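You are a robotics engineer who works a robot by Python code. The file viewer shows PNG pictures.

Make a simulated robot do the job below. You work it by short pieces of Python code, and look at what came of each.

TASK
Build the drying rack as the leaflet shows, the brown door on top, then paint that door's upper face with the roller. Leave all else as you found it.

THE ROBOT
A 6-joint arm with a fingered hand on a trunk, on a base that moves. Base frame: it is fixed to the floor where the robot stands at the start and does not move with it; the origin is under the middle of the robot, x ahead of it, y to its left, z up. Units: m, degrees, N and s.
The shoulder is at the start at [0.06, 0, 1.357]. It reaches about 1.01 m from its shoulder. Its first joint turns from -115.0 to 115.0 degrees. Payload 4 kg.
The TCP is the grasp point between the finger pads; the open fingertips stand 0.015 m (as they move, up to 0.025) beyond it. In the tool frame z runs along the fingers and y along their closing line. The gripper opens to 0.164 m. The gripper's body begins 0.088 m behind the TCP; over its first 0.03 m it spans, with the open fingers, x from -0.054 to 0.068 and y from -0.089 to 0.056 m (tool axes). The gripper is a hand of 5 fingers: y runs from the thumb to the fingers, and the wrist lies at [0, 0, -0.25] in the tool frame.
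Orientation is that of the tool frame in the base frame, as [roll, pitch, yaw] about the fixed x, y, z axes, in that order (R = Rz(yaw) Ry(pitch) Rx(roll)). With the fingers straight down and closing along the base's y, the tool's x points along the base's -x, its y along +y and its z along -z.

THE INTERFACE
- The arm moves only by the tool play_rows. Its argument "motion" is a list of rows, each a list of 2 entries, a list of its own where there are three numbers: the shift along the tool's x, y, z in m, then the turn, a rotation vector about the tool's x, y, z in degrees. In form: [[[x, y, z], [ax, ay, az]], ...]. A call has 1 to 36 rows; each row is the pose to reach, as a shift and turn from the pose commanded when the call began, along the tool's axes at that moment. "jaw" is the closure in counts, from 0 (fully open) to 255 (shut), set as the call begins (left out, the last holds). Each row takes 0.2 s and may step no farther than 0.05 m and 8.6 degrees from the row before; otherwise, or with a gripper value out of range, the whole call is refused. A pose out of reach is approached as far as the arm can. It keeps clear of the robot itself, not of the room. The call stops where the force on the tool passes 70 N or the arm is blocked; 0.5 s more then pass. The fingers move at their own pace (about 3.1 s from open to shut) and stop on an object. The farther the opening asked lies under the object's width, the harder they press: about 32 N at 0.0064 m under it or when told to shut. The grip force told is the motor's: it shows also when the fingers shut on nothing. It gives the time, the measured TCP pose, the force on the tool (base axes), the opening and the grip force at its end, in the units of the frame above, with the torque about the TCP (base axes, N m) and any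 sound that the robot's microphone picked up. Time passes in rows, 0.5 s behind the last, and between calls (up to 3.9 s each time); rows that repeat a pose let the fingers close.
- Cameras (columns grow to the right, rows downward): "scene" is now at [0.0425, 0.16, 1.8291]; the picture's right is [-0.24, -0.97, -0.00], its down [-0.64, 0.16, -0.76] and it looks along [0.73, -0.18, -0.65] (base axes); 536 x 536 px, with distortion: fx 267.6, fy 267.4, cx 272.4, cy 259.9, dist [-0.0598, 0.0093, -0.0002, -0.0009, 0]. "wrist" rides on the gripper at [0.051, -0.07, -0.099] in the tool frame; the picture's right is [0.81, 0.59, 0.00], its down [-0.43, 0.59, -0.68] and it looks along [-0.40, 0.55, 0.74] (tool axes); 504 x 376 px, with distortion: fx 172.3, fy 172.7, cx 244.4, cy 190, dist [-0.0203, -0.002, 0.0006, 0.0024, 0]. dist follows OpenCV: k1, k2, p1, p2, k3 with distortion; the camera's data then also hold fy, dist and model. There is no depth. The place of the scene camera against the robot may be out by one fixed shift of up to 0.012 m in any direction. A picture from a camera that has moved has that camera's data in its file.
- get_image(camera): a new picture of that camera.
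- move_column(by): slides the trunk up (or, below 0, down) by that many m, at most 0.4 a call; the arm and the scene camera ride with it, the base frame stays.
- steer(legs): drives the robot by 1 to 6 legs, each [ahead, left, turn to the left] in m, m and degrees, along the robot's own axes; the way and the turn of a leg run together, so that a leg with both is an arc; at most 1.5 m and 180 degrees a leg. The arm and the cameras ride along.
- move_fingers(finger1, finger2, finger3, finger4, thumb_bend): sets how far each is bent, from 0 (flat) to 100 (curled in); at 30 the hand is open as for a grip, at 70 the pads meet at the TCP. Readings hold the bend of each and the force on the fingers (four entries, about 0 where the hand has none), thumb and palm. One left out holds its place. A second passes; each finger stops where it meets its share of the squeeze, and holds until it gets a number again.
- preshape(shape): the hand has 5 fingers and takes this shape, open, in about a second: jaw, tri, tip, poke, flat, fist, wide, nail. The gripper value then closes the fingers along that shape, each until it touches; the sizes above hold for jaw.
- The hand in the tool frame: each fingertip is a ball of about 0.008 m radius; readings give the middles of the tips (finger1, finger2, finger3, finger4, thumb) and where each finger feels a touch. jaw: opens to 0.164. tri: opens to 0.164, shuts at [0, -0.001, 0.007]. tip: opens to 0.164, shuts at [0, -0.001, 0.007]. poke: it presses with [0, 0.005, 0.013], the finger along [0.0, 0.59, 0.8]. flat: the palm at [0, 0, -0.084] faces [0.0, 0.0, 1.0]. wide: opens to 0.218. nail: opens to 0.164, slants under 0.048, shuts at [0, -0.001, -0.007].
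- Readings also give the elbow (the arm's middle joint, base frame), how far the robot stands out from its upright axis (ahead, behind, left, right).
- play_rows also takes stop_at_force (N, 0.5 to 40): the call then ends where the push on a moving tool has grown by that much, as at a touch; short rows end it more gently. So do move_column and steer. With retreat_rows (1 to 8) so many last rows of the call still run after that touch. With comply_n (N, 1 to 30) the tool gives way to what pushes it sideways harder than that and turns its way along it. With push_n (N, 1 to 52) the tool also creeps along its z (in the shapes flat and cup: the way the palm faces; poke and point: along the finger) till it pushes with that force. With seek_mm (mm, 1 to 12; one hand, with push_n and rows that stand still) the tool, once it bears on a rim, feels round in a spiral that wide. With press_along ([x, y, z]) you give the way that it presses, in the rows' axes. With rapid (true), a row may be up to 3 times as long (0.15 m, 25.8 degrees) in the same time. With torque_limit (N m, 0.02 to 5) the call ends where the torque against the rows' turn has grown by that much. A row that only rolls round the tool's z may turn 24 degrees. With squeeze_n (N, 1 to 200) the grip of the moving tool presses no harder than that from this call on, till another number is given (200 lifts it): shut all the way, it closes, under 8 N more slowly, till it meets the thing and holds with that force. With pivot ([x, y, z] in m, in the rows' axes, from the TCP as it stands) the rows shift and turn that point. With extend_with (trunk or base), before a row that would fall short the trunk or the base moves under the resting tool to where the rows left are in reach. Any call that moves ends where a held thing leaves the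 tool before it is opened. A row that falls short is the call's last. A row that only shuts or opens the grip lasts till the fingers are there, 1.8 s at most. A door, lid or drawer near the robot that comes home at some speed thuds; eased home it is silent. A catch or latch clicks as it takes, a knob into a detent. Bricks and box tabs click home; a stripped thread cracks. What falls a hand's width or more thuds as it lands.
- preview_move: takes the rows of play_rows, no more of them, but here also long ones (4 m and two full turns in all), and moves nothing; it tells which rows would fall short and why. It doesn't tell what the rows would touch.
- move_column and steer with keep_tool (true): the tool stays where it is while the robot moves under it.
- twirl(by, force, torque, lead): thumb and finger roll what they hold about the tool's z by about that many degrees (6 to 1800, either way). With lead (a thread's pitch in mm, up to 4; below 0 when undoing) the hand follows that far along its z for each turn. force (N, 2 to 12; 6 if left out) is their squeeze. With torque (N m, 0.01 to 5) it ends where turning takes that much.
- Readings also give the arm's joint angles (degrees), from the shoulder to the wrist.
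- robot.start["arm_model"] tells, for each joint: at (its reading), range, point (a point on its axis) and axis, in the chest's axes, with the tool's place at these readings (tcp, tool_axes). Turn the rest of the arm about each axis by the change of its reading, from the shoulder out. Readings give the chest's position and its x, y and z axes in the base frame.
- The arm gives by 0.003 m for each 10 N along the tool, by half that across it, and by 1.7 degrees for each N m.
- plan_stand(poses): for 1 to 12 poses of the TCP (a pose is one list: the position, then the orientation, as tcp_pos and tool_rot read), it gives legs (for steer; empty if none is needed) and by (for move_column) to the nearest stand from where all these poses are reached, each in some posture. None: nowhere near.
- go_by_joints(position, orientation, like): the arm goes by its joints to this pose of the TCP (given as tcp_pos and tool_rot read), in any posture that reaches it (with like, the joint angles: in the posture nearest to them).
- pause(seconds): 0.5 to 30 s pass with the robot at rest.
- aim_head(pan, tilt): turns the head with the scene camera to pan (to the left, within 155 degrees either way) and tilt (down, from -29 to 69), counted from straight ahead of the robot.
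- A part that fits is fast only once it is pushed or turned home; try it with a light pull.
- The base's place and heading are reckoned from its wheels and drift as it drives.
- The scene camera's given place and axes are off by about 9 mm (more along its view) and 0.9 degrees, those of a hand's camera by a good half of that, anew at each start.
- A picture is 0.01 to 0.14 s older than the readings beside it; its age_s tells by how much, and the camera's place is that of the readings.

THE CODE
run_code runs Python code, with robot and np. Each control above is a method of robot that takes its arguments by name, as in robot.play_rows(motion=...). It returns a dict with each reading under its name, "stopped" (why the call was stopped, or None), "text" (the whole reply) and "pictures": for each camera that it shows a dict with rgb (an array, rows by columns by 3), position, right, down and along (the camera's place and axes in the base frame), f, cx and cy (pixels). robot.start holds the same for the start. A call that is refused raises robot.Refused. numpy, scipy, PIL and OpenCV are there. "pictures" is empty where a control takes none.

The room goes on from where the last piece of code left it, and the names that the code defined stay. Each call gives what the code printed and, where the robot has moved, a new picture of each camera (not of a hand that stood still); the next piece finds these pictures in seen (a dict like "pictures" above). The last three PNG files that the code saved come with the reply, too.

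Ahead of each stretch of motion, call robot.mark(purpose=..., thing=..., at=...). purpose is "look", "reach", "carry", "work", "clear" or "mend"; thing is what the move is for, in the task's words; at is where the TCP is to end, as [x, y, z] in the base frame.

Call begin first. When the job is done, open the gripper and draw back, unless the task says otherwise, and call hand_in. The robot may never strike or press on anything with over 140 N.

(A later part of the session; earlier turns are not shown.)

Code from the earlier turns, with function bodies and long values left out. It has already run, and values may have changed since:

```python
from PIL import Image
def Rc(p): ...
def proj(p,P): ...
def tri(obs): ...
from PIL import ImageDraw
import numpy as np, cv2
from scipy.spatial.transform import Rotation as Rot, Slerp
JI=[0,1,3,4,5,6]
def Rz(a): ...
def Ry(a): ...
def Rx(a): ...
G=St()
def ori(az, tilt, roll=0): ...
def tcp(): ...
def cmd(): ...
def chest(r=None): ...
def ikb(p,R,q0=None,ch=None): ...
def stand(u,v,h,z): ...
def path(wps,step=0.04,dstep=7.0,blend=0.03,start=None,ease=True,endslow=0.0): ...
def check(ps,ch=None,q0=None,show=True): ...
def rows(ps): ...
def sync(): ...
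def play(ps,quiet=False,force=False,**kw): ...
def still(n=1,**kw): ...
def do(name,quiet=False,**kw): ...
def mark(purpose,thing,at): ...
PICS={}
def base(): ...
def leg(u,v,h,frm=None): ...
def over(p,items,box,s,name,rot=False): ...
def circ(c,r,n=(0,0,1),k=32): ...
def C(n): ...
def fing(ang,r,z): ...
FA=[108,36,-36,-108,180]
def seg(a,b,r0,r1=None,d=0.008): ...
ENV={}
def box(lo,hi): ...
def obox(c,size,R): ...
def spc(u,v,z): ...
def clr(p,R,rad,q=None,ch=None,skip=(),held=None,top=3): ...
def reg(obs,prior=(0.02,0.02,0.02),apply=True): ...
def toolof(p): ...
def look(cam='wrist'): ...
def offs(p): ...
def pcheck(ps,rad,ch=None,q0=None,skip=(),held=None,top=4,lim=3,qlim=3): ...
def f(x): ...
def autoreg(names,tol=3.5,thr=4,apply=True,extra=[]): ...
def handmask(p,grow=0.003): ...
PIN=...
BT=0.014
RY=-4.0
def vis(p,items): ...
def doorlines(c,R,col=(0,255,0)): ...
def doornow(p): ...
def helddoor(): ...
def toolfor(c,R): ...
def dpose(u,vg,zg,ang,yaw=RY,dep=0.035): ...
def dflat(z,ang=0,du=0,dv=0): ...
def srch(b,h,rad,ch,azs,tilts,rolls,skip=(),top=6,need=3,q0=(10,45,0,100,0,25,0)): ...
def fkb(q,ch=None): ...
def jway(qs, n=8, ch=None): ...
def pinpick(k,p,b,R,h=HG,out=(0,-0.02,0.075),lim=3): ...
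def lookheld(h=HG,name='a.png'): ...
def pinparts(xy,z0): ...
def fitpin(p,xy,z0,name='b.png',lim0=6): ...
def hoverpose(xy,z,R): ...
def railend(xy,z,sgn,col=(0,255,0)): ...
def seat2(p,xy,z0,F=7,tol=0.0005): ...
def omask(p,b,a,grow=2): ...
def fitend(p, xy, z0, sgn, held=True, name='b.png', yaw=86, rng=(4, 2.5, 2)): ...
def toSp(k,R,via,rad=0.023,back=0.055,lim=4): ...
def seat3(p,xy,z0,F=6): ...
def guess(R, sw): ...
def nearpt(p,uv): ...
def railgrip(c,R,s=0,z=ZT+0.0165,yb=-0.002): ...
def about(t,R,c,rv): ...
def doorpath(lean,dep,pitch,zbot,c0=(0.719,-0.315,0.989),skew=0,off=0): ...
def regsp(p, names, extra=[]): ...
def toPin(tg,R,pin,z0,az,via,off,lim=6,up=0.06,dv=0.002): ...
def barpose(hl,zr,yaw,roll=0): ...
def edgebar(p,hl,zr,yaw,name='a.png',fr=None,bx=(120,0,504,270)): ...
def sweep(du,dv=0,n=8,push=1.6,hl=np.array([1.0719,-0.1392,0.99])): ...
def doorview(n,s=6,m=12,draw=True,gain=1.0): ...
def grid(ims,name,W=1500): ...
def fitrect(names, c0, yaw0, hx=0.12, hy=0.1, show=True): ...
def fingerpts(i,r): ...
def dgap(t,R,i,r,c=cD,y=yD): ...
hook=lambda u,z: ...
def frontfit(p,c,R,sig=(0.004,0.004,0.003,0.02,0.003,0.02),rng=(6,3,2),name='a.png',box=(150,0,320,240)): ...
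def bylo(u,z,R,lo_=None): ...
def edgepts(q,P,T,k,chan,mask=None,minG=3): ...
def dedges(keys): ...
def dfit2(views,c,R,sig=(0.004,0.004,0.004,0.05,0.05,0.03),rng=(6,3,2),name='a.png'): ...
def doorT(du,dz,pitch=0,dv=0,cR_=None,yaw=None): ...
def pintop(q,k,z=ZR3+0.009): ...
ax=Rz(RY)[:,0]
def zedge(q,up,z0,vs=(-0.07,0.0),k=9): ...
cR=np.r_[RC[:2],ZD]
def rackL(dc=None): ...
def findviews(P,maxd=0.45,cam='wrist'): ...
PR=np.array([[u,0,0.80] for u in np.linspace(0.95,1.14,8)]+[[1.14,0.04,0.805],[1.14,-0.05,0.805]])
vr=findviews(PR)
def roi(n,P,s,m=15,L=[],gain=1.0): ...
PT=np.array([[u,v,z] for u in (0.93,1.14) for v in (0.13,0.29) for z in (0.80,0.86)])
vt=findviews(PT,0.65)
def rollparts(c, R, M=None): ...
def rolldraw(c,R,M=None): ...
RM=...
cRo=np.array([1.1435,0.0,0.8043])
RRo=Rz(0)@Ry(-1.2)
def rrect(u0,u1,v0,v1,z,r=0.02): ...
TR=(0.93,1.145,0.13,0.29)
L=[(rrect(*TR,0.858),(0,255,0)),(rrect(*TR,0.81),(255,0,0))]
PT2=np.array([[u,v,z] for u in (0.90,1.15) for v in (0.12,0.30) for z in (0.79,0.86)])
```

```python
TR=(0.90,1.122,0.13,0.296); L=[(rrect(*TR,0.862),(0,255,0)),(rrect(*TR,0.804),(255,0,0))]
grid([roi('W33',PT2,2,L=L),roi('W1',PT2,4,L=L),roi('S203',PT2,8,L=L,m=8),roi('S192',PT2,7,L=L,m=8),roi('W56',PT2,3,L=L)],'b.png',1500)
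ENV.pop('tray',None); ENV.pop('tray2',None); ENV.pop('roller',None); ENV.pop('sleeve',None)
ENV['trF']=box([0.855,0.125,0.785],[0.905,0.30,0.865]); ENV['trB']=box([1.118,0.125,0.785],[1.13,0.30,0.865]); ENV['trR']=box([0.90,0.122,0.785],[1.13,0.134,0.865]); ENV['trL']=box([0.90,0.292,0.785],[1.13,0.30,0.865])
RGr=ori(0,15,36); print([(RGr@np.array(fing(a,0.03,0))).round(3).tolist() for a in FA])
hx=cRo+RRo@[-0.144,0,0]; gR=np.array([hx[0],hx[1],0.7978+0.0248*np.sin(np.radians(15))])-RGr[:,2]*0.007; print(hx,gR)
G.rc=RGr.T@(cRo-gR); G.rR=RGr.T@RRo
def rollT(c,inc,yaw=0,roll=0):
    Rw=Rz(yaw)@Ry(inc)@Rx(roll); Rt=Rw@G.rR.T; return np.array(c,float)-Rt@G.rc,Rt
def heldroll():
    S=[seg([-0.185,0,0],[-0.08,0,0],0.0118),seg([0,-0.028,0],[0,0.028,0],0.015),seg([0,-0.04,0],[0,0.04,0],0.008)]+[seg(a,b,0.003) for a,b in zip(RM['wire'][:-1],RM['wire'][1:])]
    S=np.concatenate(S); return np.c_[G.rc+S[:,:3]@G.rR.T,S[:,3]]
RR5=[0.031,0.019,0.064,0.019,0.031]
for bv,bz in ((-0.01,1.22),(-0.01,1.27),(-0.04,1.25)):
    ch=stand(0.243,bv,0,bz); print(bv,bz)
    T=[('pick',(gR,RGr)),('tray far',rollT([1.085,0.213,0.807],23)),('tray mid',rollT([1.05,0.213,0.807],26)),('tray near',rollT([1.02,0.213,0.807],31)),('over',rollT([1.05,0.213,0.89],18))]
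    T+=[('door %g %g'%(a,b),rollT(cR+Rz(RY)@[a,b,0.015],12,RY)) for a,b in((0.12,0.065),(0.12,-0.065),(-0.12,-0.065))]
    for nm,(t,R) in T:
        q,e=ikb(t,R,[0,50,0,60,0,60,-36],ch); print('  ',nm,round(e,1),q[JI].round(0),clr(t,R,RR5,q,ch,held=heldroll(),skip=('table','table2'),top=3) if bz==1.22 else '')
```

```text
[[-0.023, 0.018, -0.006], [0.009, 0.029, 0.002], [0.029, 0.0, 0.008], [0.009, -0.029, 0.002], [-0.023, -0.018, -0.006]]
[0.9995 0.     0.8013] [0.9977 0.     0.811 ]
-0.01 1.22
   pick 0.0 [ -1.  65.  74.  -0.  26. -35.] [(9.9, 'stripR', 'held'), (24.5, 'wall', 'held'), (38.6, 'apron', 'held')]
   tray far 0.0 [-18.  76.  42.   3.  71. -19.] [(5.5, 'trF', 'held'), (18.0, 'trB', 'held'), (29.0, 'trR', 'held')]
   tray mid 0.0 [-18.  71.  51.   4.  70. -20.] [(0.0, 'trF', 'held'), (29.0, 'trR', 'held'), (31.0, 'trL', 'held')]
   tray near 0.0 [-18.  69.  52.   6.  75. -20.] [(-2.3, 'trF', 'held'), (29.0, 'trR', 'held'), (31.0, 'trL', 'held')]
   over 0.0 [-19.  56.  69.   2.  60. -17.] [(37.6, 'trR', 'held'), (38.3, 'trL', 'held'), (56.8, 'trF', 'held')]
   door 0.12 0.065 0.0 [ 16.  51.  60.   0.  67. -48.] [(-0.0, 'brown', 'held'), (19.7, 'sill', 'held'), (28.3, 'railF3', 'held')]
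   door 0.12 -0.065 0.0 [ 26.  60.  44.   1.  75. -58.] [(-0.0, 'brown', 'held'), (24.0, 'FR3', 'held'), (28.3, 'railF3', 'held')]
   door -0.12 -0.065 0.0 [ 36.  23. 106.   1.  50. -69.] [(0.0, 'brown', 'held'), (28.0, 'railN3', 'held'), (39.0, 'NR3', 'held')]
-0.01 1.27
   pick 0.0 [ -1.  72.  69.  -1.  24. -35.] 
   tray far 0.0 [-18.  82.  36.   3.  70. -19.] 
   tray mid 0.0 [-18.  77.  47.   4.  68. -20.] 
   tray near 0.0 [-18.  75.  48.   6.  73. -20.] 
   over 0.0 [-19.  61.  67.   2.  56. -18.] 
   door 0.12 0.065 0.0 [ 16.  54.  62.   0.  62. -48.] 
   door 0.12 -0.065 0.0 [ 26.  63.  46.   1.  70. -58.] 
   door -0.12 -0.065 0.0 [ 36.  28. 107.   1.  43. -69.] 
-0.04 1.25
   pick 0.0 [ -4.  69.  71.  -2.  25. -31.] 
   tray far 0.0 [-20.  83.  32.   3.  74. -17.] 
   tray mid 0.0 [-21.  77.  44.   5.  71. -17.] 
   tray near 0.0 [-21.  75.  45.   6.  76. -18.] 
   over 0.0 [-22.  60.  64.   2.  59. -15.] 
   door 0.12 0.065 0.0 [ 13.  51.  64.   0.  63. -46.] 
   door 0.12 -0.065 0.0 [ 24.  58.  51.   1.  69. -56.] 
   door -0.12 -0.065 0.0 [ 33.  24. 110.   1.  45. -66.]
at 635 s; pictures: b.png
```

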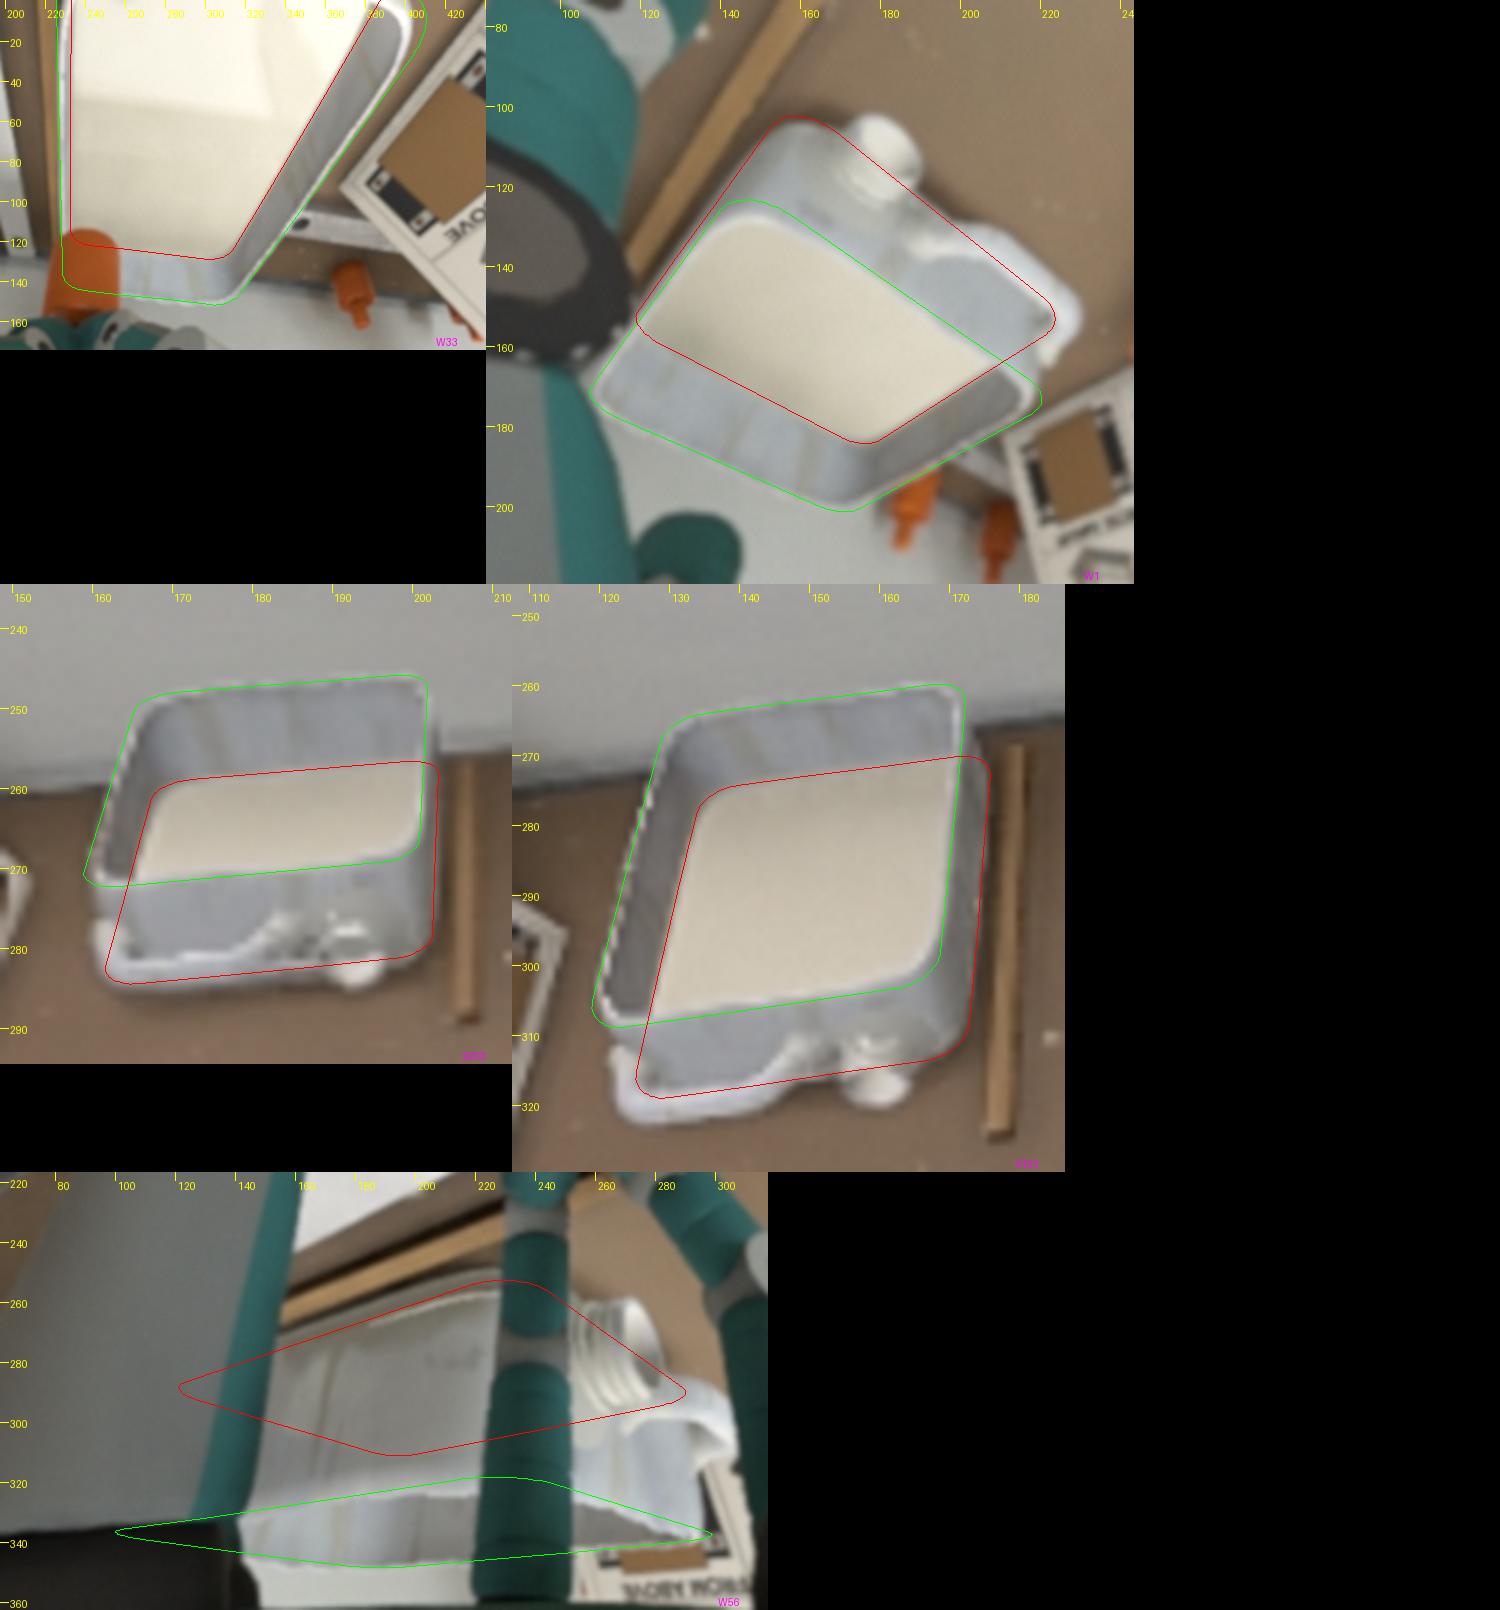

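```python
ENV['trF']=box([0.855,0.125,0.785],[0.912,0.30,0.866])
t,Rr=cmd(); q0=np.array(G.r['joint angles']); t1=t-ax*0.045
q1,e=ikb(t1,Rr,q0); qe,e=ikb(np.array([0.60,-0.115,0.91]),RGr,[0,30,0,90,0,40,-36]); print(q0,q1.round(0),qe.round(0))
qm1=np.array([7,30,0,89,0,-14,-88.]); qm2=np.array([4,29,0,90,0,12,-66.])
w=[(t1,Rr)]+jway([q1,qm1,qm2,qe],n=5); ps=path(w,step=0.04,dstep=7.5,blend=0.012)
Q=pcheck(ps[1:],0.036,lim=2); print(np.array([x for x,r in ps])[::2].round(3)); print(Q[:,JI].round(0))
r=robot.preview_move(motion=rows(ps)); print(r['text'][:200])
```

```text
[  9.9  46.3   0.   64.2 -20.5 -19.5 -88.9] [ 10.  39.   0.  77. -16. -25. -93.] [ -1.  27.   0.  78.  -0.  60. -36.]
n 16 maxerr 0.0 qmin [ -1.  27.   0.  75. -47. -24. -93.] qmax [ 10.  40.   0.  90.   1.  60. -29.] end [ -1.  27.   0.  78.  -0.  60. -36.] dq 53
  clear [(35.2, 'bat1', 'tip0', 8), (38.1, 'brown', 'tip1', 0), (54.0, 'table', 'tip0', 9), (58.9, 'bat2', 'tip0', 11)]
[[ 0.844 -0.255  1.021]
 [ 0.799 -0.247  1.012]
 [ 0.767 -0.23   0.987]
 [ 0.746 -0.209  0.947]
 [ 0.721 -0.188  0.905]
 [ 0.694 -0.167  0.884]
 [ 0.663 -0.145  0.887]
 [ 0.623 -0.125  0.9  ]
 [ 0.6   -0.115  0.91 ]]
[[ 10.  40.  75. -16. -24. -93.]
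 [  9.  37.  80. -12. -22. -92.]
 [  8.  34.  84.  -7. -19. -90.]
 [  7.  31.  87.  -2. -16. -89.]
 [  7.  30.  89.   0. -11. -86.]
 [  6.  30.  89.   1.  -6. -82.]
 [  5.  29.  90. -47.   0. -29.]
 [  5.  29.  90.  -1.   6. -71.]
 [  4.  29.  90.  -0.  12. -66.]
 [  3.  29.  88.  -0.  19. -61.]
 [  2.  28.  86.  -0.  27. -56.]
 [  2.  28.  84.  -0.  35. -51.]
 [  1.  28.  82.  -0.  44. -46.]
 [  0.  27.  80.  -0.  52. -41.]
 [ -0.  27.  79.  -0.  58. -37.]
 [ -1.  27.  78.  -0.  60. -36.]]
every row is in reach
fingertips at the last pose, as now bent (base frame): [[0.582, -0.01, 0.897], [0.616, 0.006, 0.906], [0.641, -0.022, 0.913], [0.623, -0.055, 0.907], [0.587, -0.048, 0.896]]
at 635 s; pictures: scene, wrist
```

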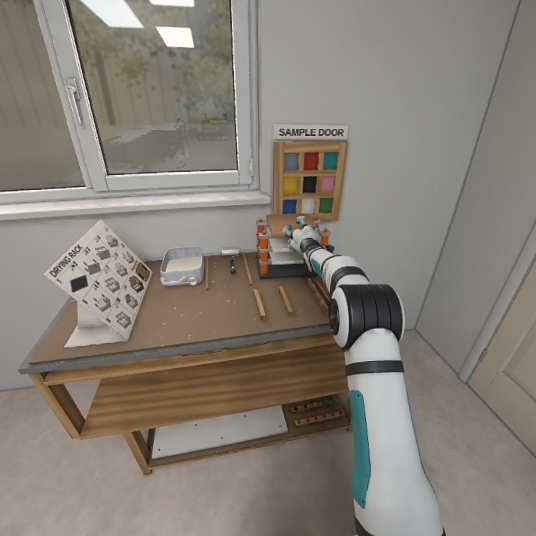

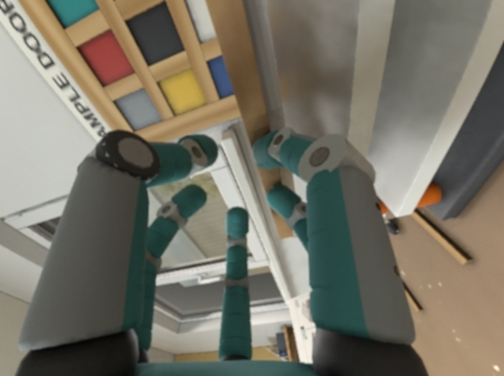

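```python
best=None
for j6 in (9,10,11,12,13,14,15,16):
    qm1=np.array([7,28,0,89,0,-14,-88.]); qm2=np.array([4,25,0,91,0,j6,-66.])
    w=[(t1,Rr)]+jway([q1,qm1,qm2,qe],n=5); ps_=path(w,step=0.04,dstep=7.5,blend=0.012); Q,E=check(ps_,show=False); m=np.abs(Q[:,5]).min()
    if best is None or m>best[0]: best=(m,ps_)
ps=best[1]; print(best[0]); Q=pcheck(ps[1:],0.04,lim=2)
mark('clear','brown door',t1); 
play(ps,jaw=150,quiet=True); print(G.r['joint angles'],G.r['stopped'])
mark('reach','roller',gR)
do('move_column',by=0.35,quiet=True); sync()
do('steer',legs=[leg(0.240,0.005,0)],quiet=True); sync(); G.stand=19; print(base(),chest()[0],tcp())
do('aim_head',pan=-14,tilt=42,quiet=True); pS=look('scene'); nS=G.last; ob=autoreg([nS],apply=False)
Image.fromarray(pS['rgb']).crop((130,150,450,420)).resize((1280,1080),Image.BICUBIC).save('a.png')
```

```text
2.2148417935387283
n 16 maxerr 0.0 qmin [ -1.  25.   0.  76. -16. -24. -93.] qmax [ 10.  40.   0.  91.   1.  60. -36.] end [ -1.  27.   0.  78.  -0.  60. -36.] dq 8
  clear [(38.4, 'brown', 'tip1', 0), (57.1, 'doorL2', 'tip0', 0), (59.0, 'bat1', 'tip0', 9), (69.1, 'railN3', 'tip1', 0)]
[-0.7, 26.6, 0.0, 78.5, 0.0, 59.9, -35.8] None
[0.2416 0.0031 0.1129] [0.2431 0.005  1.2697] [0.9592 0.0141 1.2596]
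['t1', 't2', 't3', 't4', 't5', 't6', 't10', 't14', 'tb1']
stand [6.84 0.62 0.34] res [[0.1, -0.1], [0.1, -0.2], [-0.1, 0.0], [-0.1, -0.0], [-0.1, 0.1], [-0.1, 0.1], [-0.1, 0.3], [0.3, 0.1], [-0.1, -0.2]]
at 648 s; pictures: scene, wrist, a.png
```

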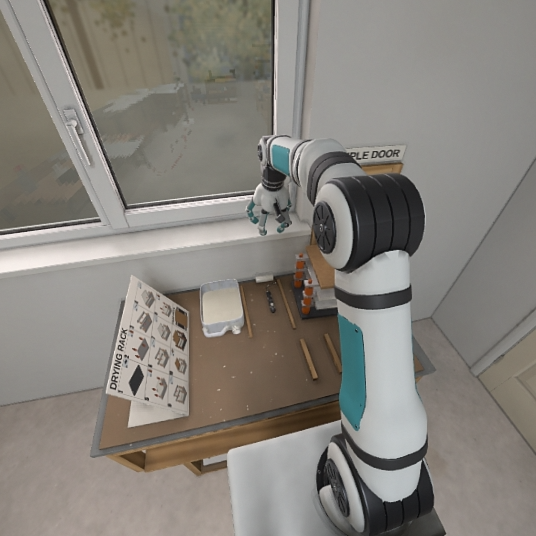

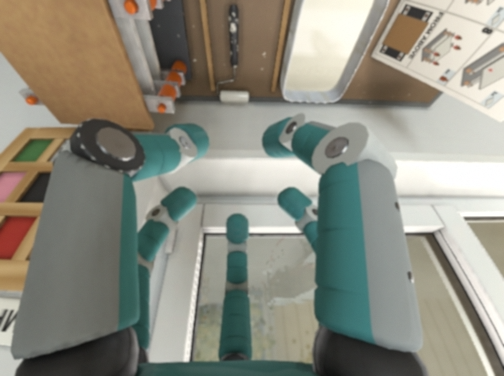

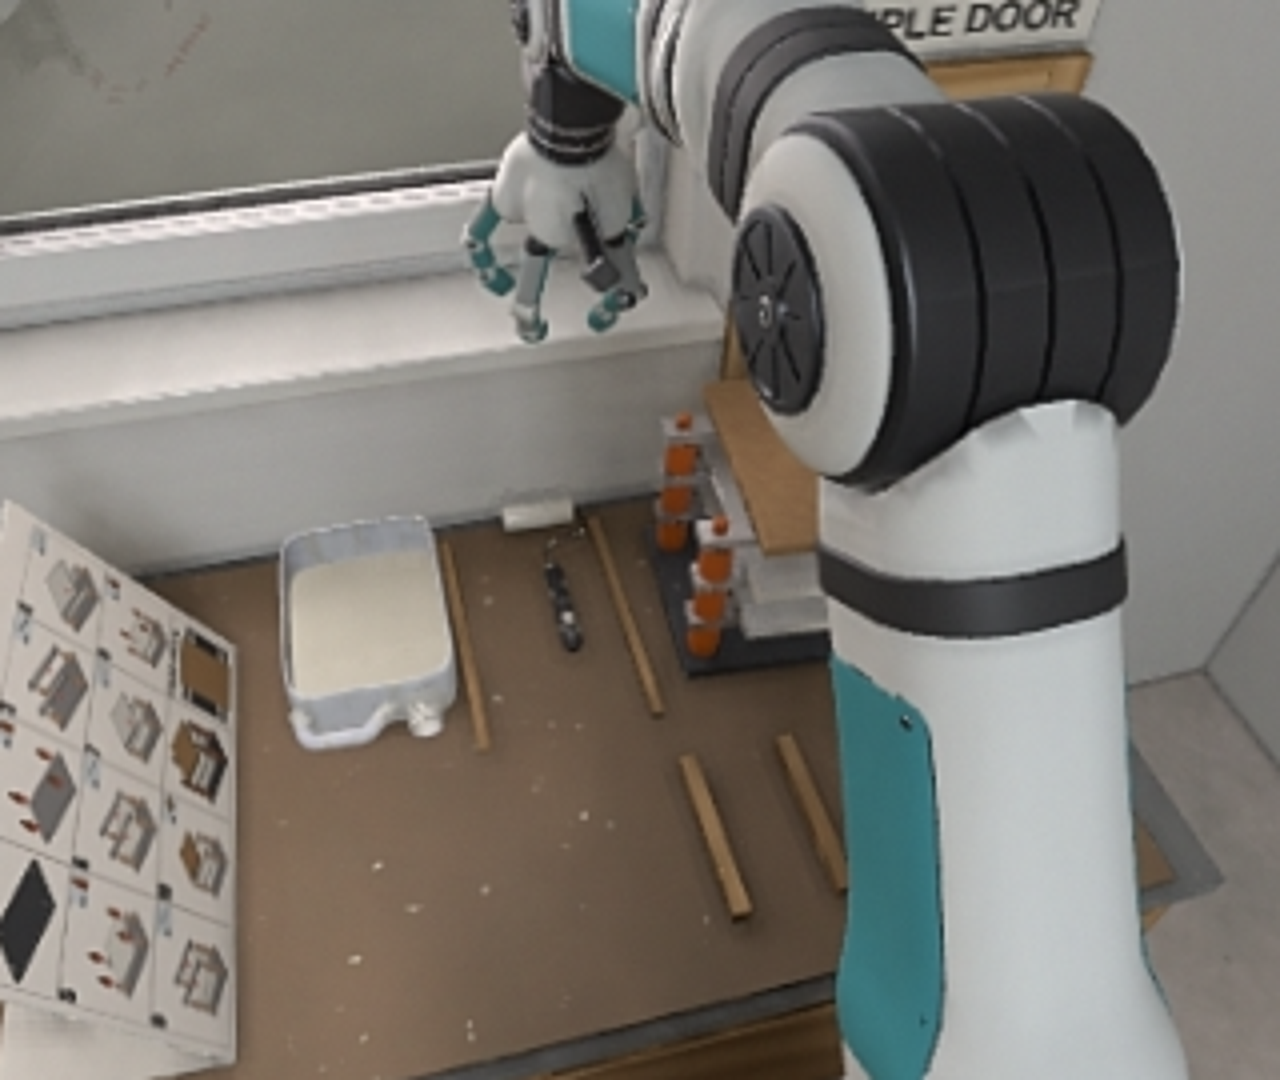

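```python
reg(ob); print(base())
p=look(); nTop=G.last
xd=fitrect([nTop],cR,RY)
for k in ('NL','FL','FR'):
    uv=proj(p,np.r_[PIN[k],1.001])[0]; print(k,uv.round(1))
L=doorlines(cR,Rz(RY))+[(circ(np.r_[PIN[k],1.001],0.007),(0,255,255)) for k in PIN]+rolldraw(cRo,RRo)+[(rrect(0.91,1.12,0.134,0.293,0.864),(0,255,0))]
over(p,vis(p,L),(0,0,400,160),4,'a.png')
ps=path([(gR+[-0.008,0,0.045],RGr)],step=0.045); pcheck(ps,0.044,lim=10)
play(ps,quiet=True)
do('move_fingers',finger1=53,thumb_bend=53,finger2=57,finger4=57,finger3=38)
p=look(); nW=G.last; over(p,vis(p,rolldraw(cRo,RRo)),(130,0,350,280),4,'b.png')
```

```text
stand [6.84 0.62 0.34] res [[0.1, -0.1], [0.1, -0.2], [-0.1, 0.0], [-0.1, -0.0], [-0.1, 0.1], [-0.1, 0.1], [-0.1, 0.3], [0.3, 0.1], [-0.1, -0.2]]
[0.2484 0.0002 0.454 ]
[ 0.9876 -0.2663  1.0016 -3.9151  0.12    0.1004] rms 0.19 [('W226', [0, 0, 3, 0])]
NL [129.3   6.4]
FL [162.2 109.7]
FR [ 28.9 101.5]
n 11 maxerr 0.0 qmin [ -0.  27.   0.  77.   0.  24. -37.] qmax [  1.  64.   0.  86.   0.  59. -36.] end [  1.  64.   0.  77.   0.  24. -37.] dq 5
  clear [(42.6, 'table', 'tip0', 10), (43.5, 'stripR', 'tip4', 10), (51.6, 'table2', 'tip0', 10), (54.8, 'trR', 'mid1', 10)]
t 651.9 tcp [0.9896 0.0018 0.857 ] d [-0.2  1.8  1. ] F [-0.7  0.9  0.9] T [ 0.01 -0.    0.01] w 0.035 gf 0.1 ff [0.0, 0.0, 0.1, 0.0, 0.1, 0.1] stop None
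    mean force: [0.14, 0.14, 0.0]
    bend: [53.0, 56.0, 41.0, 56.0, 53.0]
    fingertips: [[0.0418, -0.0126, 0.0066], [0.0221, 0.0294, 0.007], [-0.0388, 0.0535, 0.0072], [-0.0339, -0.0104, 0.0056], [0.0003, -0.0433, 0.0059]]
    joint angles: [0.7, 63.5, 0.0, 78.0, 0.4, 23.3, -36.6]
    robot x, y, heading: [0.2388, 0.0483, 7.1]
    chest position: [0.2401, 0.0509, 1.269]
    stops so far: 1
at 652 s; pictures: scene, wrist, a.png, b.png
```

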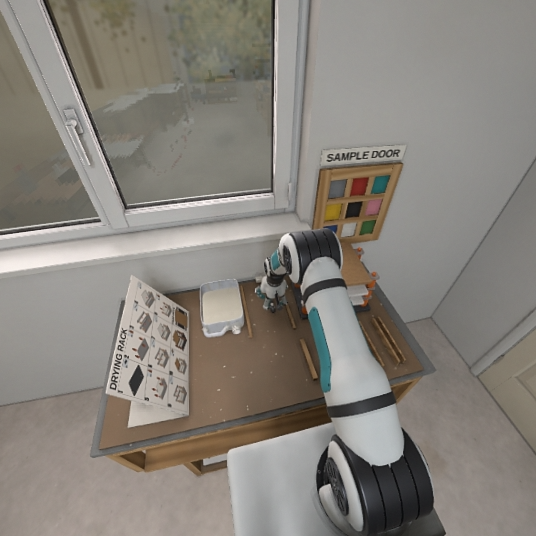

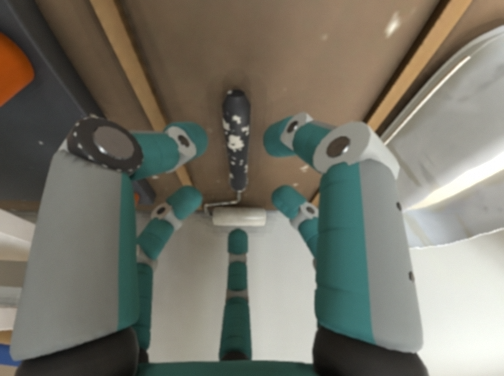

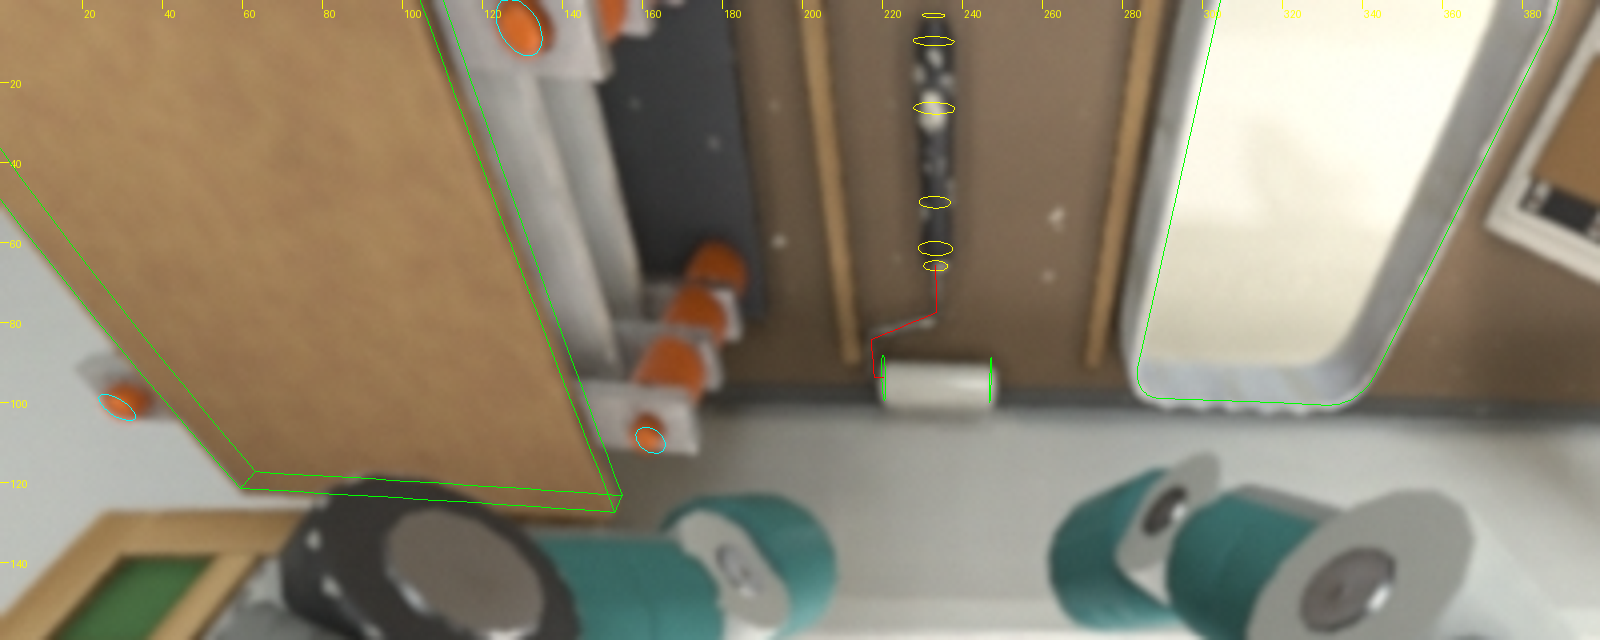

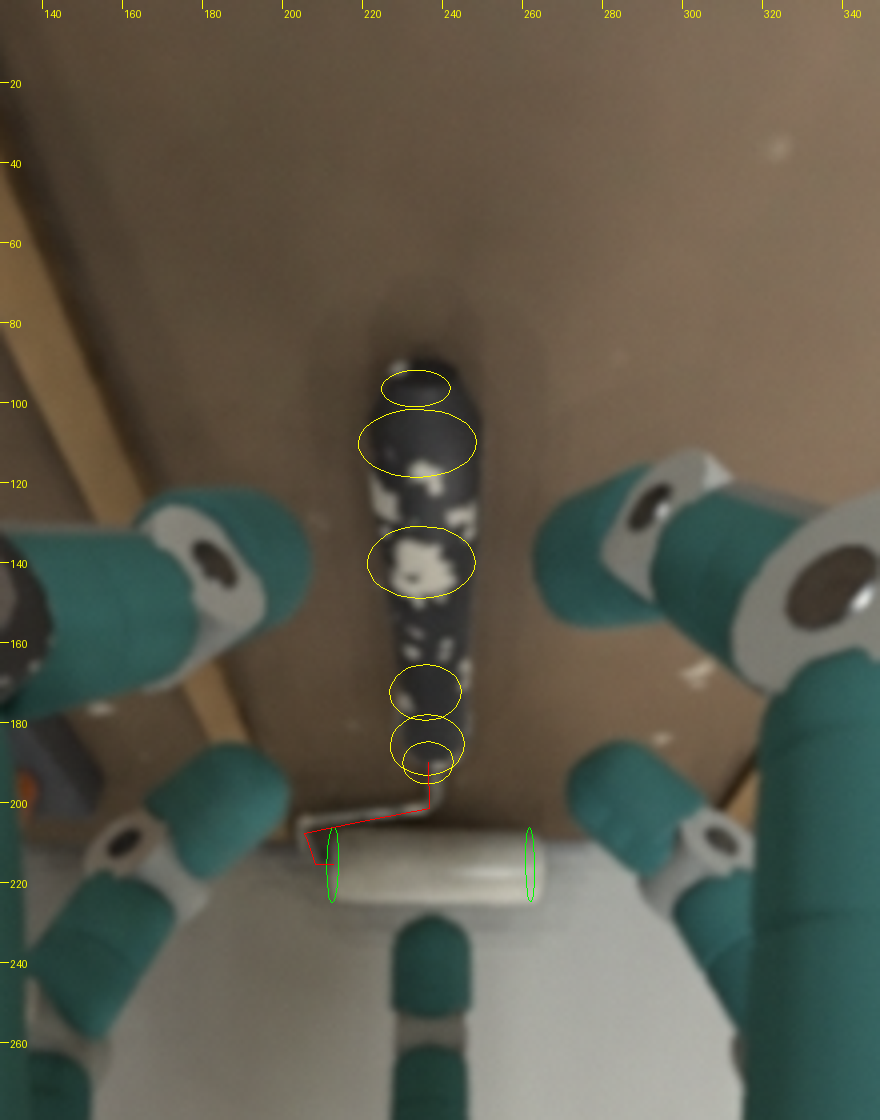

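```python
o=offs(p); print(o); cRo=np.array([1.1435,0.0015,0.8040]); RM['sl']=0.085
tg=gR+[0,0.0013,-0.0003]+o
play(path([(tg,RGr)],step=0.016),squeeze_n=30)
assert abs(np.array(G.r['force'])).max()<12
do('move_fingers',finger1=80,thumb_bend=80,finger2=80,finger4=80)
p=look(); tp,Rt=toolof(p); print(((np.array(G.r['fingertips'])@Rt.T+tp-cRo)@RRo*1e3).round(1))
over(p,vis(p,rolldraw(cRo,RRo)),(130,60,350,300),4,'b.png')
```

```text
[ 0.0007 -0.002   0.0003]
t 653.4 tcp [0.9995 0.0015 0.8142] d [1.1 2.1 3.2] F [-0.8  0.4  5.5] T [-0.11  0.21 -0.05] w 0.0349 gf 3.2 ff [0.3, 0.1, 0.1, 0.0, 5.5, 0.0] stop None
    touch: [-, -, -, -, [0.005, -0.0447, 0.0144]]
    joints allow a turn about the tool's z of: [210.0, -130.0]
    stops so far: 1
t 654.7 tcp [1.0005 0.0001 0.815 ] d [2.1 0.8 4. ] F [-2.6  0.  10.7] T [-0.16  0.12 -0.02] w 0.0196 gf 16.8 ff [7.5, 7.7, 0.0, 9.7, 8.7, 0.0] stop None
    mean force: [-1.82, -0.81, 7.41]
    bend: [65.0, 72.0, 38.0, 70.0, 62.0]
    fingertips: [[0.0187, -0.0031, 0.0054], [0.0039, 0.0047, 0.0004], [-0.0427, 0.0589, 0.0061], [-0.0107, -0.0049, 0.0026], [-0.0001, -0.0316, 0.0098]]
    touch: [[0.0146, -0.0074, 0.0134], [0.0055, 0.0018, 0.0097], -, [-0.0105, -0.0006, 0.0122], [0.005, -0.0325, 0.0154]]
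    joint angles: [0.7, 70.3, 0.0, 71.4, 0.0, 23.1, -36.2]
    robot x, y, heading: [0.2388, 0.0483, 7.1]
    chest position: [0.2395, 0.05, 1.268]
    stops so far: 1
[[-153.8   11.8    4.9]
 [-140.4    4.5   13.3]
 [ -69.9   -1.2   25. ]
 [-139.   -13.    11.4]
 [-164.3  -20.1   -2.2]]
at 655 s; pictures: scene, wrist, b.png
```

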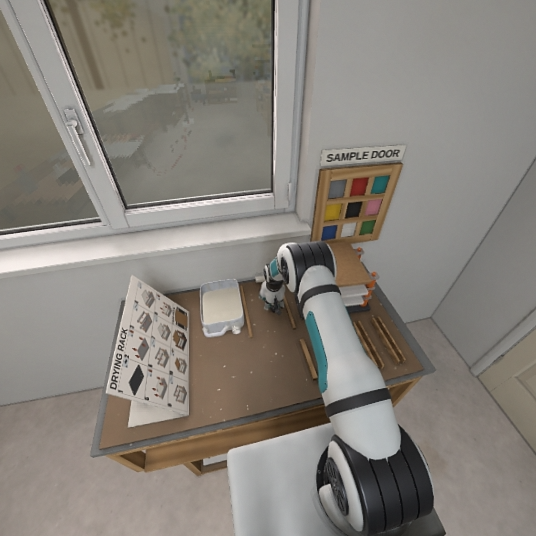

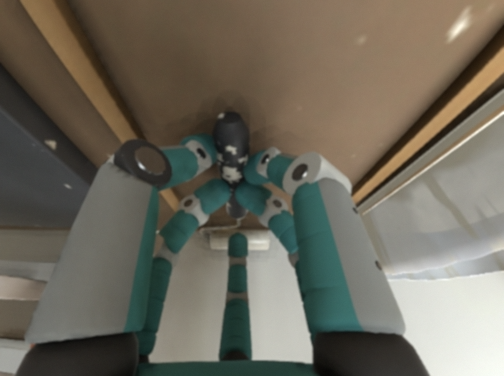

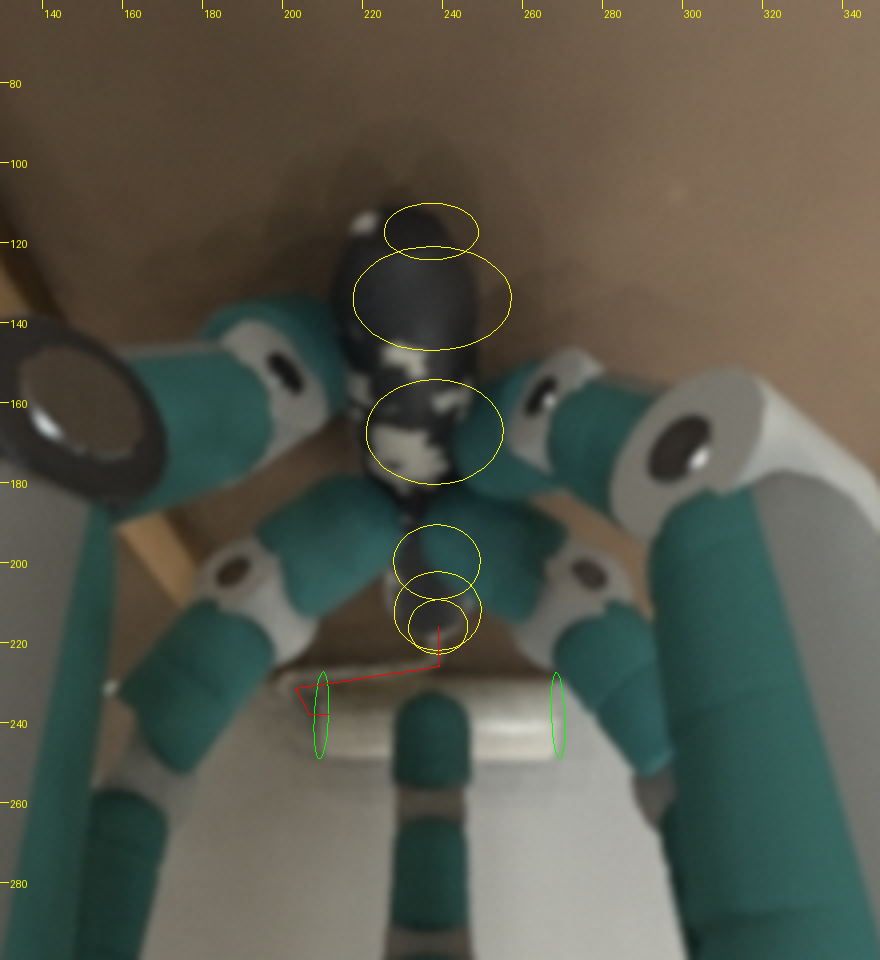

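```python
TT=np.array([[0.0146,-0.0074,0.0134],[0.0055,0.0018,0.0097],[-0.0105,-0.0006,0.0122],[0.005,-0.0325,0.0154]])
print((TT@Rt.T+tp).round(4)); print((np.array(G.r['fingertips'])@Rt.T+tp).round(4)); print(Rot.from_matrix(Rt@RGr.T).as_rotvec(degrees=True).round(2),tp,tcp())
def setgrip(tilt,xg):
    R=ori(0,tilt,36); hx=cRo+RRo@[xg,0,0]; g=np.array([hx[0],hx[1],0.797+0.0248*np.sin(np.radians(tilt))])-R[:,2]*0.007
    G.rc=R.T@(cRo-g); G.rR=R.T@RRo; return g,R
def mininc(u,v,yaw,z=0.808,m=6):
    for inc in range(14,50):
        t,R=rollT([u,v,z],inc,yaw); c=clr(t,R,RR5,held=heldroll(),skip=('table','table2','apron'),top=1)[0]
        if c[0]>=m: return inc
    return None
for tilt in (10,12):
  setgrip(tilt,-0.15)
  for bz in (1.27,1.32):
    ch=(chest()[0]*[1,1,0]+[0,0,bz],chest()[1]); print(tilt,bz)
    for yaw,pts in ((0,((1.09,0.2),(1.05,0.2))),(-15,((1.08,0.195),(1.04,0.205))),(-30,((1.07,0.19),(1.035,0.21)))):
        o=[]
        for u,v in pts:
            inc=mininc(u,v,yaw)
            if inc is None: o.append(None); continue
            t,R=rollT([u,v,0.808],inc,yaw); q,e=ikb(t,R,[0,50,0,60,0,60,-36],ch); o.append((inc,round(float(e),1),q[[3,5]].round(0).tolist()))
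        print('   ',yaw,o)
    o=[]
    for a,b in((0.12,0.065),(0.12,-0.065)):
        t,R=rollT(cR+Rz(RY)@[a,b,0.015],10,RY); q,e=ikb(t,R,[0,50,0,60,0,60,-36],ch); o.append((round(float(e),1),q[[3,5]].round(0).tolist()))
    print('    door',o)
```

```text
[[ 0.9907  0.0075  0.7976]
 [ 1.0021  0.0056  0.8046]
 [ 1.01   -0.0088  0.8041]
 [ 0.9771 -0.0151  0.7919]]
[[ 0.9897  0.0133  0.8056]
 [ 1.0029  0.006   0.8144]
 [ 1.0731  0.0003  0.8275]
 [ 1.0042 -0.0115  0.8125]
 [ 0.9793 -0.0186  0.7983]]
[-0.14 -0.13  0.1 ] [1.0013 0.0001 0.8144] [1.0005 0.0001 0.815 ]
10 1.27
    0 [(24, 0.0, [26.0, 81.0]), (30, 4.3, [38.0, 81.0])]
    -15 [(25, 0.0, [25.0, 81.0]), (31, 2.4, [36.0, 81.0])]
    -30 [(25, 0.0, [26.0, 78.0]), (30, 0.0, [35.0, 77.0])]
    door [(0.0, [61.0, 65.0]), (0.0, [43.0, 73.0])]
10 1.32
    0 [(24, 5.1, [16.0, 81.0]), (30, 5.2, [29.0, 81.0])]
    -15 [(25, 5.3, [15.0, 81.0]), (31, 3.8, [27.0, 81.0])]
    -30 [(25, 4.7, [12.0, 80.0]), (30, 0.0, [23.0, 79.0])]
    door [(0.0, [61.0, 61.0]), (0.0, [43.0, 69.0])]
12 1.27
    0 [(24, 0.0, [34.0, 75.0]), (30, 0.0, [39.0, 79.0])]
    -15 [(25, 0.0, [33.0, 76.0]), (31, 0.0, [39.0, 78.0])]
    -30 [(25, 0.0, [32.0, 74.0]), (30, 0.0, [39.0, 74.0])]
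    door [(0.0, [64.0, 62.0]), (0.0, [47.0, 70.0])]
12 1.32
    0 [(24, 0.0, [21.0, 78.0]), (30, 0.0, [31.0, 79.0])]
    -15 [(25, 0.0, [18.0, 79.0]), (31, 0.0, [30.0, 79.0])]
    -30 [(25, 0.0, [14.0, 78.0]), (30, 0.0, [30.0, 75.0])]
    door [(0.0, [64.0, 58.0]), (0.0, [48.0, 66.0])]
at 655 s; pictures: none, as the robot has not moved
```

```python
cRo=np.array([1.1435,0.0005,0.8040]); RRo=Rz(0.8)@Ry(-1.8)
def setgrip(tilt,xg,zr=0.798):
    R=ori(0.8,tilt,36); hx=cRo+RRo@[xg,0,0]; g=np.array([hx[0],hx[1],zr+0.0248*np.sin(np.radians(tilt))])-R[:,2]*0.007
    G.rc=R.T@(cRo-g); G.rR=R.T@RRo; return g,R
gR,RGr=setgrip(6,-0.148); RR5=[0.031,0.019,0.098,0.019,0.031]; print(gR)
for yaw,pts in ((-45,((1.065,0.185),(1.04,0.21))),(-60,((1.04,0.176),(1.02,0.21))),(-75,((1.02,0.166),(1.01,0.20))),(-90,((1.0,0.158),(1.0,0.195)))):
    o=[]
    for u,v in pts:
        inc=mininc(u,v,yaw)
        if inc is None: t,R=rollT([u,v,0.808],35,yaw); o.append(clr(t,R,RR5,held=heldroll(),skip=('table','table2','apron'),top=1)); continue
        t,R=rollT([u,v,0.808],inc,yaw); q,e=ikb(t,R,[0,50,0,60,0,60,0]); o.append((inc,round(float(e),1),q[JI].round(0).tolist(),clr(t,R,RR5,q,skip=('table','table2','apron'),top=2)))
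    print(yaw,o)
for a,b in((0.12,0.06),(0.12,-0.06)):
    t,R=rollT(cR+Rz(RY)@[a,b,0.015],8,RY); q,e=ikb(t,R,[0,50,0,60,0,60,-36]); print(round(float(e),1),q[JI].round(0),clr(t,R,RR5,q,top=3))
```

```text
[ 0.9949 -0.0016  0.8076]
-45 [(29, 18.4, [-14.0, 91.0, 19.0, 22.0, 81.0, 19.0], [(6.1, 'trL', 'tip1'), (24.2, 'sill', 'wrist')]), (36, 23.2, [-14.0, 87.0, 26.0, 28.0, 81.0, 17.0], [(19.6, 'trL', 'tip1'), (23.0, 'sill', 'wrist')])]
-60 [(31, 3.3, [-14.0, 95.0, 13.0, 26.0, 81.0, 32.0], [(9.4, 'trL', 'tip1'), (38.7, 'sill', 'wrist')]), (41, 8.7, [-13.0, 90.0, 22.0, 36.0, 81.0, 28.0], [(28.8, 'trL', 'tip3'), (31.4, 'sill', 'wrist')])]
-75 [(31, 0.0, [-13.0, 84.0, 34.0, 30.0, 66.0, 39.0], [(10.1, 'trL', 'tip1'), (45.8, 'trF', 'mid3')]), (41, 0.0, [-12.0, 84.0, 34.0, 40.0, 70.0, 34.0], [(28.7, 'trL', 'tip3'), (50.8, 'sill', 'wrist')])]
-90 [(31, 0.0, [-13.0, 78.0, 46.0, 33.0, 55.0, 49.0], [(14.6, 'trL', 'tip1'), (42.5, 'trR', 'mid2')]), (40, 0.0, [-12.0, 77.0, 47.0, 44.0, 56.0, 41.0], [(26.8, 'trL', 'tip1'), (60.6, 'trF', 'mid3')])]
0.0 [ 18.  58.  56.  -1.  70. -49.] [(28.2, 'brown', 'tip2'), (43.2, 'railF3', 'tip2'), (46.6, 'railN3', 'tip0')]
0.0 [ 27.  68.  37.  -1.  78. -58.] [(28.2, 'brown', 'tip2'), (43.2, 'railF3', 'tip2'), (46.6, 'railN3', 'tip0')]
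at 655 s; pictures: none, as the robot has not moved
```

```python
import inspect
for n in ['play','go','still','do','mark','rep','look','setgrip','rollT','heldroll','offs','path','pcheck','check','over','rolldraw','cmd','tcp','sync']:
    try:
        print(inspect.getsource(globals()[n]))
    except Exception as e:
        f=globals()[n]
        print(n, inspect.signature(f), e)
```

```text
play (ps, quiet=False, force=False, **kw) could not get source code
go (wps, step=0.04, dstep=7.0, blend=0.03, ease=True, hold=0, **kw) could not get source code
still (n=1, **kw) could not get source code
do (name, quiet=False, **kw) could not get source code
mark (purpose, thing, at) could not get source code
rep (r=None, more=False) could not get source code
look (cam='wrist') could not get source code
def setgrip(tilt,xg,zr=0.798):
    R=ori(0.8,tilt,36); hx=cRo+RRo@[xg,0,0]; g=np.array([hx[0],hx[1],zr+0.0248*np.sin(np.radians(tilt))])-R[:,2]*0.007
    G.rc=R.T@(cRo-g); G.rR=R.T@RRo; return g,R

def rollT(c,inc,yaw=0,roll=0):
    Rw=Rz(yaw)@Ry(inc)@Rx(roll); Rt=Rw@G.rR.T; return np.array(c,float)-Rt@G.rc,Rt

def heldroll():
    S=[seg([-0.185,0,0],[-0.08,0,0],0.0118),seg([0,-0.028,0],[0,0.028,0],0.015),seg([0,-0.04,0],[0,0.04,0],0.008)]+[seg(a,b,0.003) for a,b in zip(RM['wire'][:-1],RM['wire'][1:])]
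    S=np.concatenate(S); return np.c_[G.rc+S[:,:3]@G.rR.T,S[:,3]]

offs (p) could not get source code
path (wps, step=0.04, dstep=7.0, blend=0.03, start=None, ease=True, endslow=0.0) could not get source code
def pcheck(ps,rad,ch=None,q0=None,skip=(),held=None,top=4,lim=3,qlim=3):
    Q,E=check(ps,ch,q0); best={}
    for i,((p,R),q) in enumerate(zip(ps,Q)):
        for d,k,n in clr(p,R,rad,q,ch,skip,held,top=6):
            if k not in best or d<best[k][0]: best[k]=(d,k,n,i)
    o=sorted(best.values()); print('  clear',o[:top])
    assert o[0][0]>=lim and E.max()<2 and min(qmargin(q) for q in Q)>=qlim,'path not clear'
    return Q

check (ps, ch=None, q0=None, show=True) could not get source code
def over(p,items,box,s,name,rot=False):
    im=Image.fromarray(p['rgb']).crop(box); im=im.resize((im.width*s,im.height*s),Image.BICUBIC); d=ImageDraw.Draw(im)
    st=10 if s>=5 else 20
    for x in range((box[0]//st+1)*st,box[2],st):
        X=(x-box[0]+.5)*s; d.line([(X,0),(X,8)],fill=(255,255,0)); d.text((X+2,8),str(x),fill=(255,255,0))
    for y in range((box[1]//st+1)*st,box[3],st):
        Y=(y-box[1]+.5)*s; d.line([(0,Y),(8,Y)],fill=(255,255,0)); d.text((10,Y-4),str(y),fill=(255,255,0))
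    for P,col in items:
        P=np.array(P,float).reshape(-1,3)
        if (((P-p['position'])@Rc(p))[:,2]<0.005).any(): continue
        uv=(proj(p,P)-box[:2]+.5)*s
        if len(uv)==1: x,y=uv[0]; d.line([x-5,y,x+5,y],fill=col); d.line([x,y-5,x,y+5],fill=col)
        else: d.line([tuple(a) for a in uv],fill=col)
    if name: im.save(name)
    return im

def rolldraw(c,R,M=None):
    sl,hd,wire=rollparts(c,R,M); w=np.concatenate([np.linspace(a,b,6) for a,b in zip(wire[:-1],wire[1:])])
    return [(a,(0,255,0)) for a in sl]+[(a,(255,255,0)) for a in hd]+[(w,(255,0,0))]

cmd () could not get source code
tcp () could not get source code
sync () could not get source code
at 655 s; pictures: none, as the robot has not moved
```

```python
print([k for k in vars(G).keys()] if hasattr(G,'__dict__') else dir(G))
pw=look('wrist'); ps_=look('scene')
print(tcp()); print(cmd())
r=G.last if hasattr(G,'last') else None
if r is not None: print(r['text'])
over(pw,rolldraw(cRo,RRo),(0,0,504,376),2,'w.png')
Image.fromarray(ps_['rgb']).resize((1072,1072),Image.BICUBIC).save('s.png')
```

```text
['r', 'cp', 'cR', 'th', 'o', 'log', 'stand', 'n', 'last', 'bc', 'ac', 'bt', 'at', 'b5pic', 'leafpic', 'barpic1', 'barpic2', 'barpic3', 'barc', 'barR', 'dc', 'dR', 'gt', 'ov', 'rc', 'rR']
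[1.0005 0.0001 0.815 ]
(array([ 0.9984, -0.0007,  0.811 ]), array([[-0.5678,  0.7815,  0.2588],
       [ 0.809 ,  0.5878, -0.    ],
       [-0.1521,  0.2094, -0.9659]]))
Traceback (most recent call last):
  File "code279", line 5, in <module>
    if r is not None: print(r['text'])
                            ~^^^^^^^^
TypeError: string indices must be integers, not 'str'
at 655 s; pictures: none, as the robot has not moved
```

```python
print(G.r['text']); print([k for k in G.r.keys()])
pw=C[pw] if isinstance(pw,str) else pw
ps_=C[ps_] if isinstance(ps_,str) else ps_
over(pw,rolldraw(cRo,RRo),(0,0,504,376),2,'w.png')
Image.fromarray(ps_['rgb']).resize((1072,1072),Image.BICUBIC).save('s.png')
import dis
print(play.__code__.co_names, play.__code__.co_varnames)
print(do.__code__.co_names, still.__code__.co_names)
```

```text
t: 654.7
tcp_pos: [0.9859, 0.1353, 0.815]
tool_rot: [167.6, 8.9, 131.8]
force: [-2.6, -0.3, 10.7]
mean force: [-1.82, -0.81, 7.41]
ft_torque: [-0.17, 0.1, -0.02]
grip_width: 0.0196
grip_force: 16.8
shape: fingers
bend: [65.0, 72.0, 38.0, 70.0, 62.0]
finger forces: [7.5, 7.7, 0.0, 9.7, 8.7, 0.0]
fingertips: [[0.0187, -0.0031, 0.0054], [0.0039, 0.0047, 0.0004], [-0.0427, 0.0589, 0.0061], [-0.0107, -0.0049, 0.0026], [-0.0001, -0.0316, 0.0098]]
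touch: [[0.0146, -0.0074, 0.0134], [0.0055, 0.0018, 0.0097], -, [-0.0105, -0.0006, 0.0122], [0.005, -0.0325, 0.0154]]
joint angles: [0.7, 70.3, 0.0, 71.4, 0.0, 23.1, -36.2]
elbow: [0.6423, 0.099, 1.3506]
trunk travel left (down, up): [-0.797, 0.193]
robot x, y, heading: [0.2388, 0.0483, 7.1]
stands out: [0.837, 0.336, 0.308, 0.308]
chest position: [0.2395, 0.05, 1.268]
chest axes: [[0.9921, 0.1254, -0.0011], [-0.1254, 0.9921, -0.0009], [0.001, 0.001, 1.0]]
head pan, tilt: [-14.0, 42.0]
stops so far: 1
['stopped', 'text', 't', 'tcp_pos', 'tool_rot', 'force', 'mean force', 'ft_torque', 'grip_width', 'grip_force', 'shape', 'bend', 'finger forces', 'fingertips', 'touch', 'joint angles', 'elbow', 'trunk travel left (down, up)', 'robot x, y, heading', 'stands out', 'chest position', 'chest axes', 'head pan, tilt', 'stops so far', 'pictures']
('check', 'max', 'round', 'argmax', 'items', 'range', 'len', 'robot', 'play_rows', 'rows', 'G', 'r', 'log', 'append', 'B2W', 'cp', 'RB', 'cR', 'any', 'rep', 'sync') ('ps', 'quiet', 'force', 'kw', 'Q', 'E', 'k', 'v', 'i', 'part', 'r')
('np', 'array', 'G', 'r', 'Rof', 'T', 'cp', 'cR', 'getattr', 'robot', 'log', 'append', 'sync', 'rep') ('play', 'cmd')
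at 655 s; pictures: w.png, s.png
```

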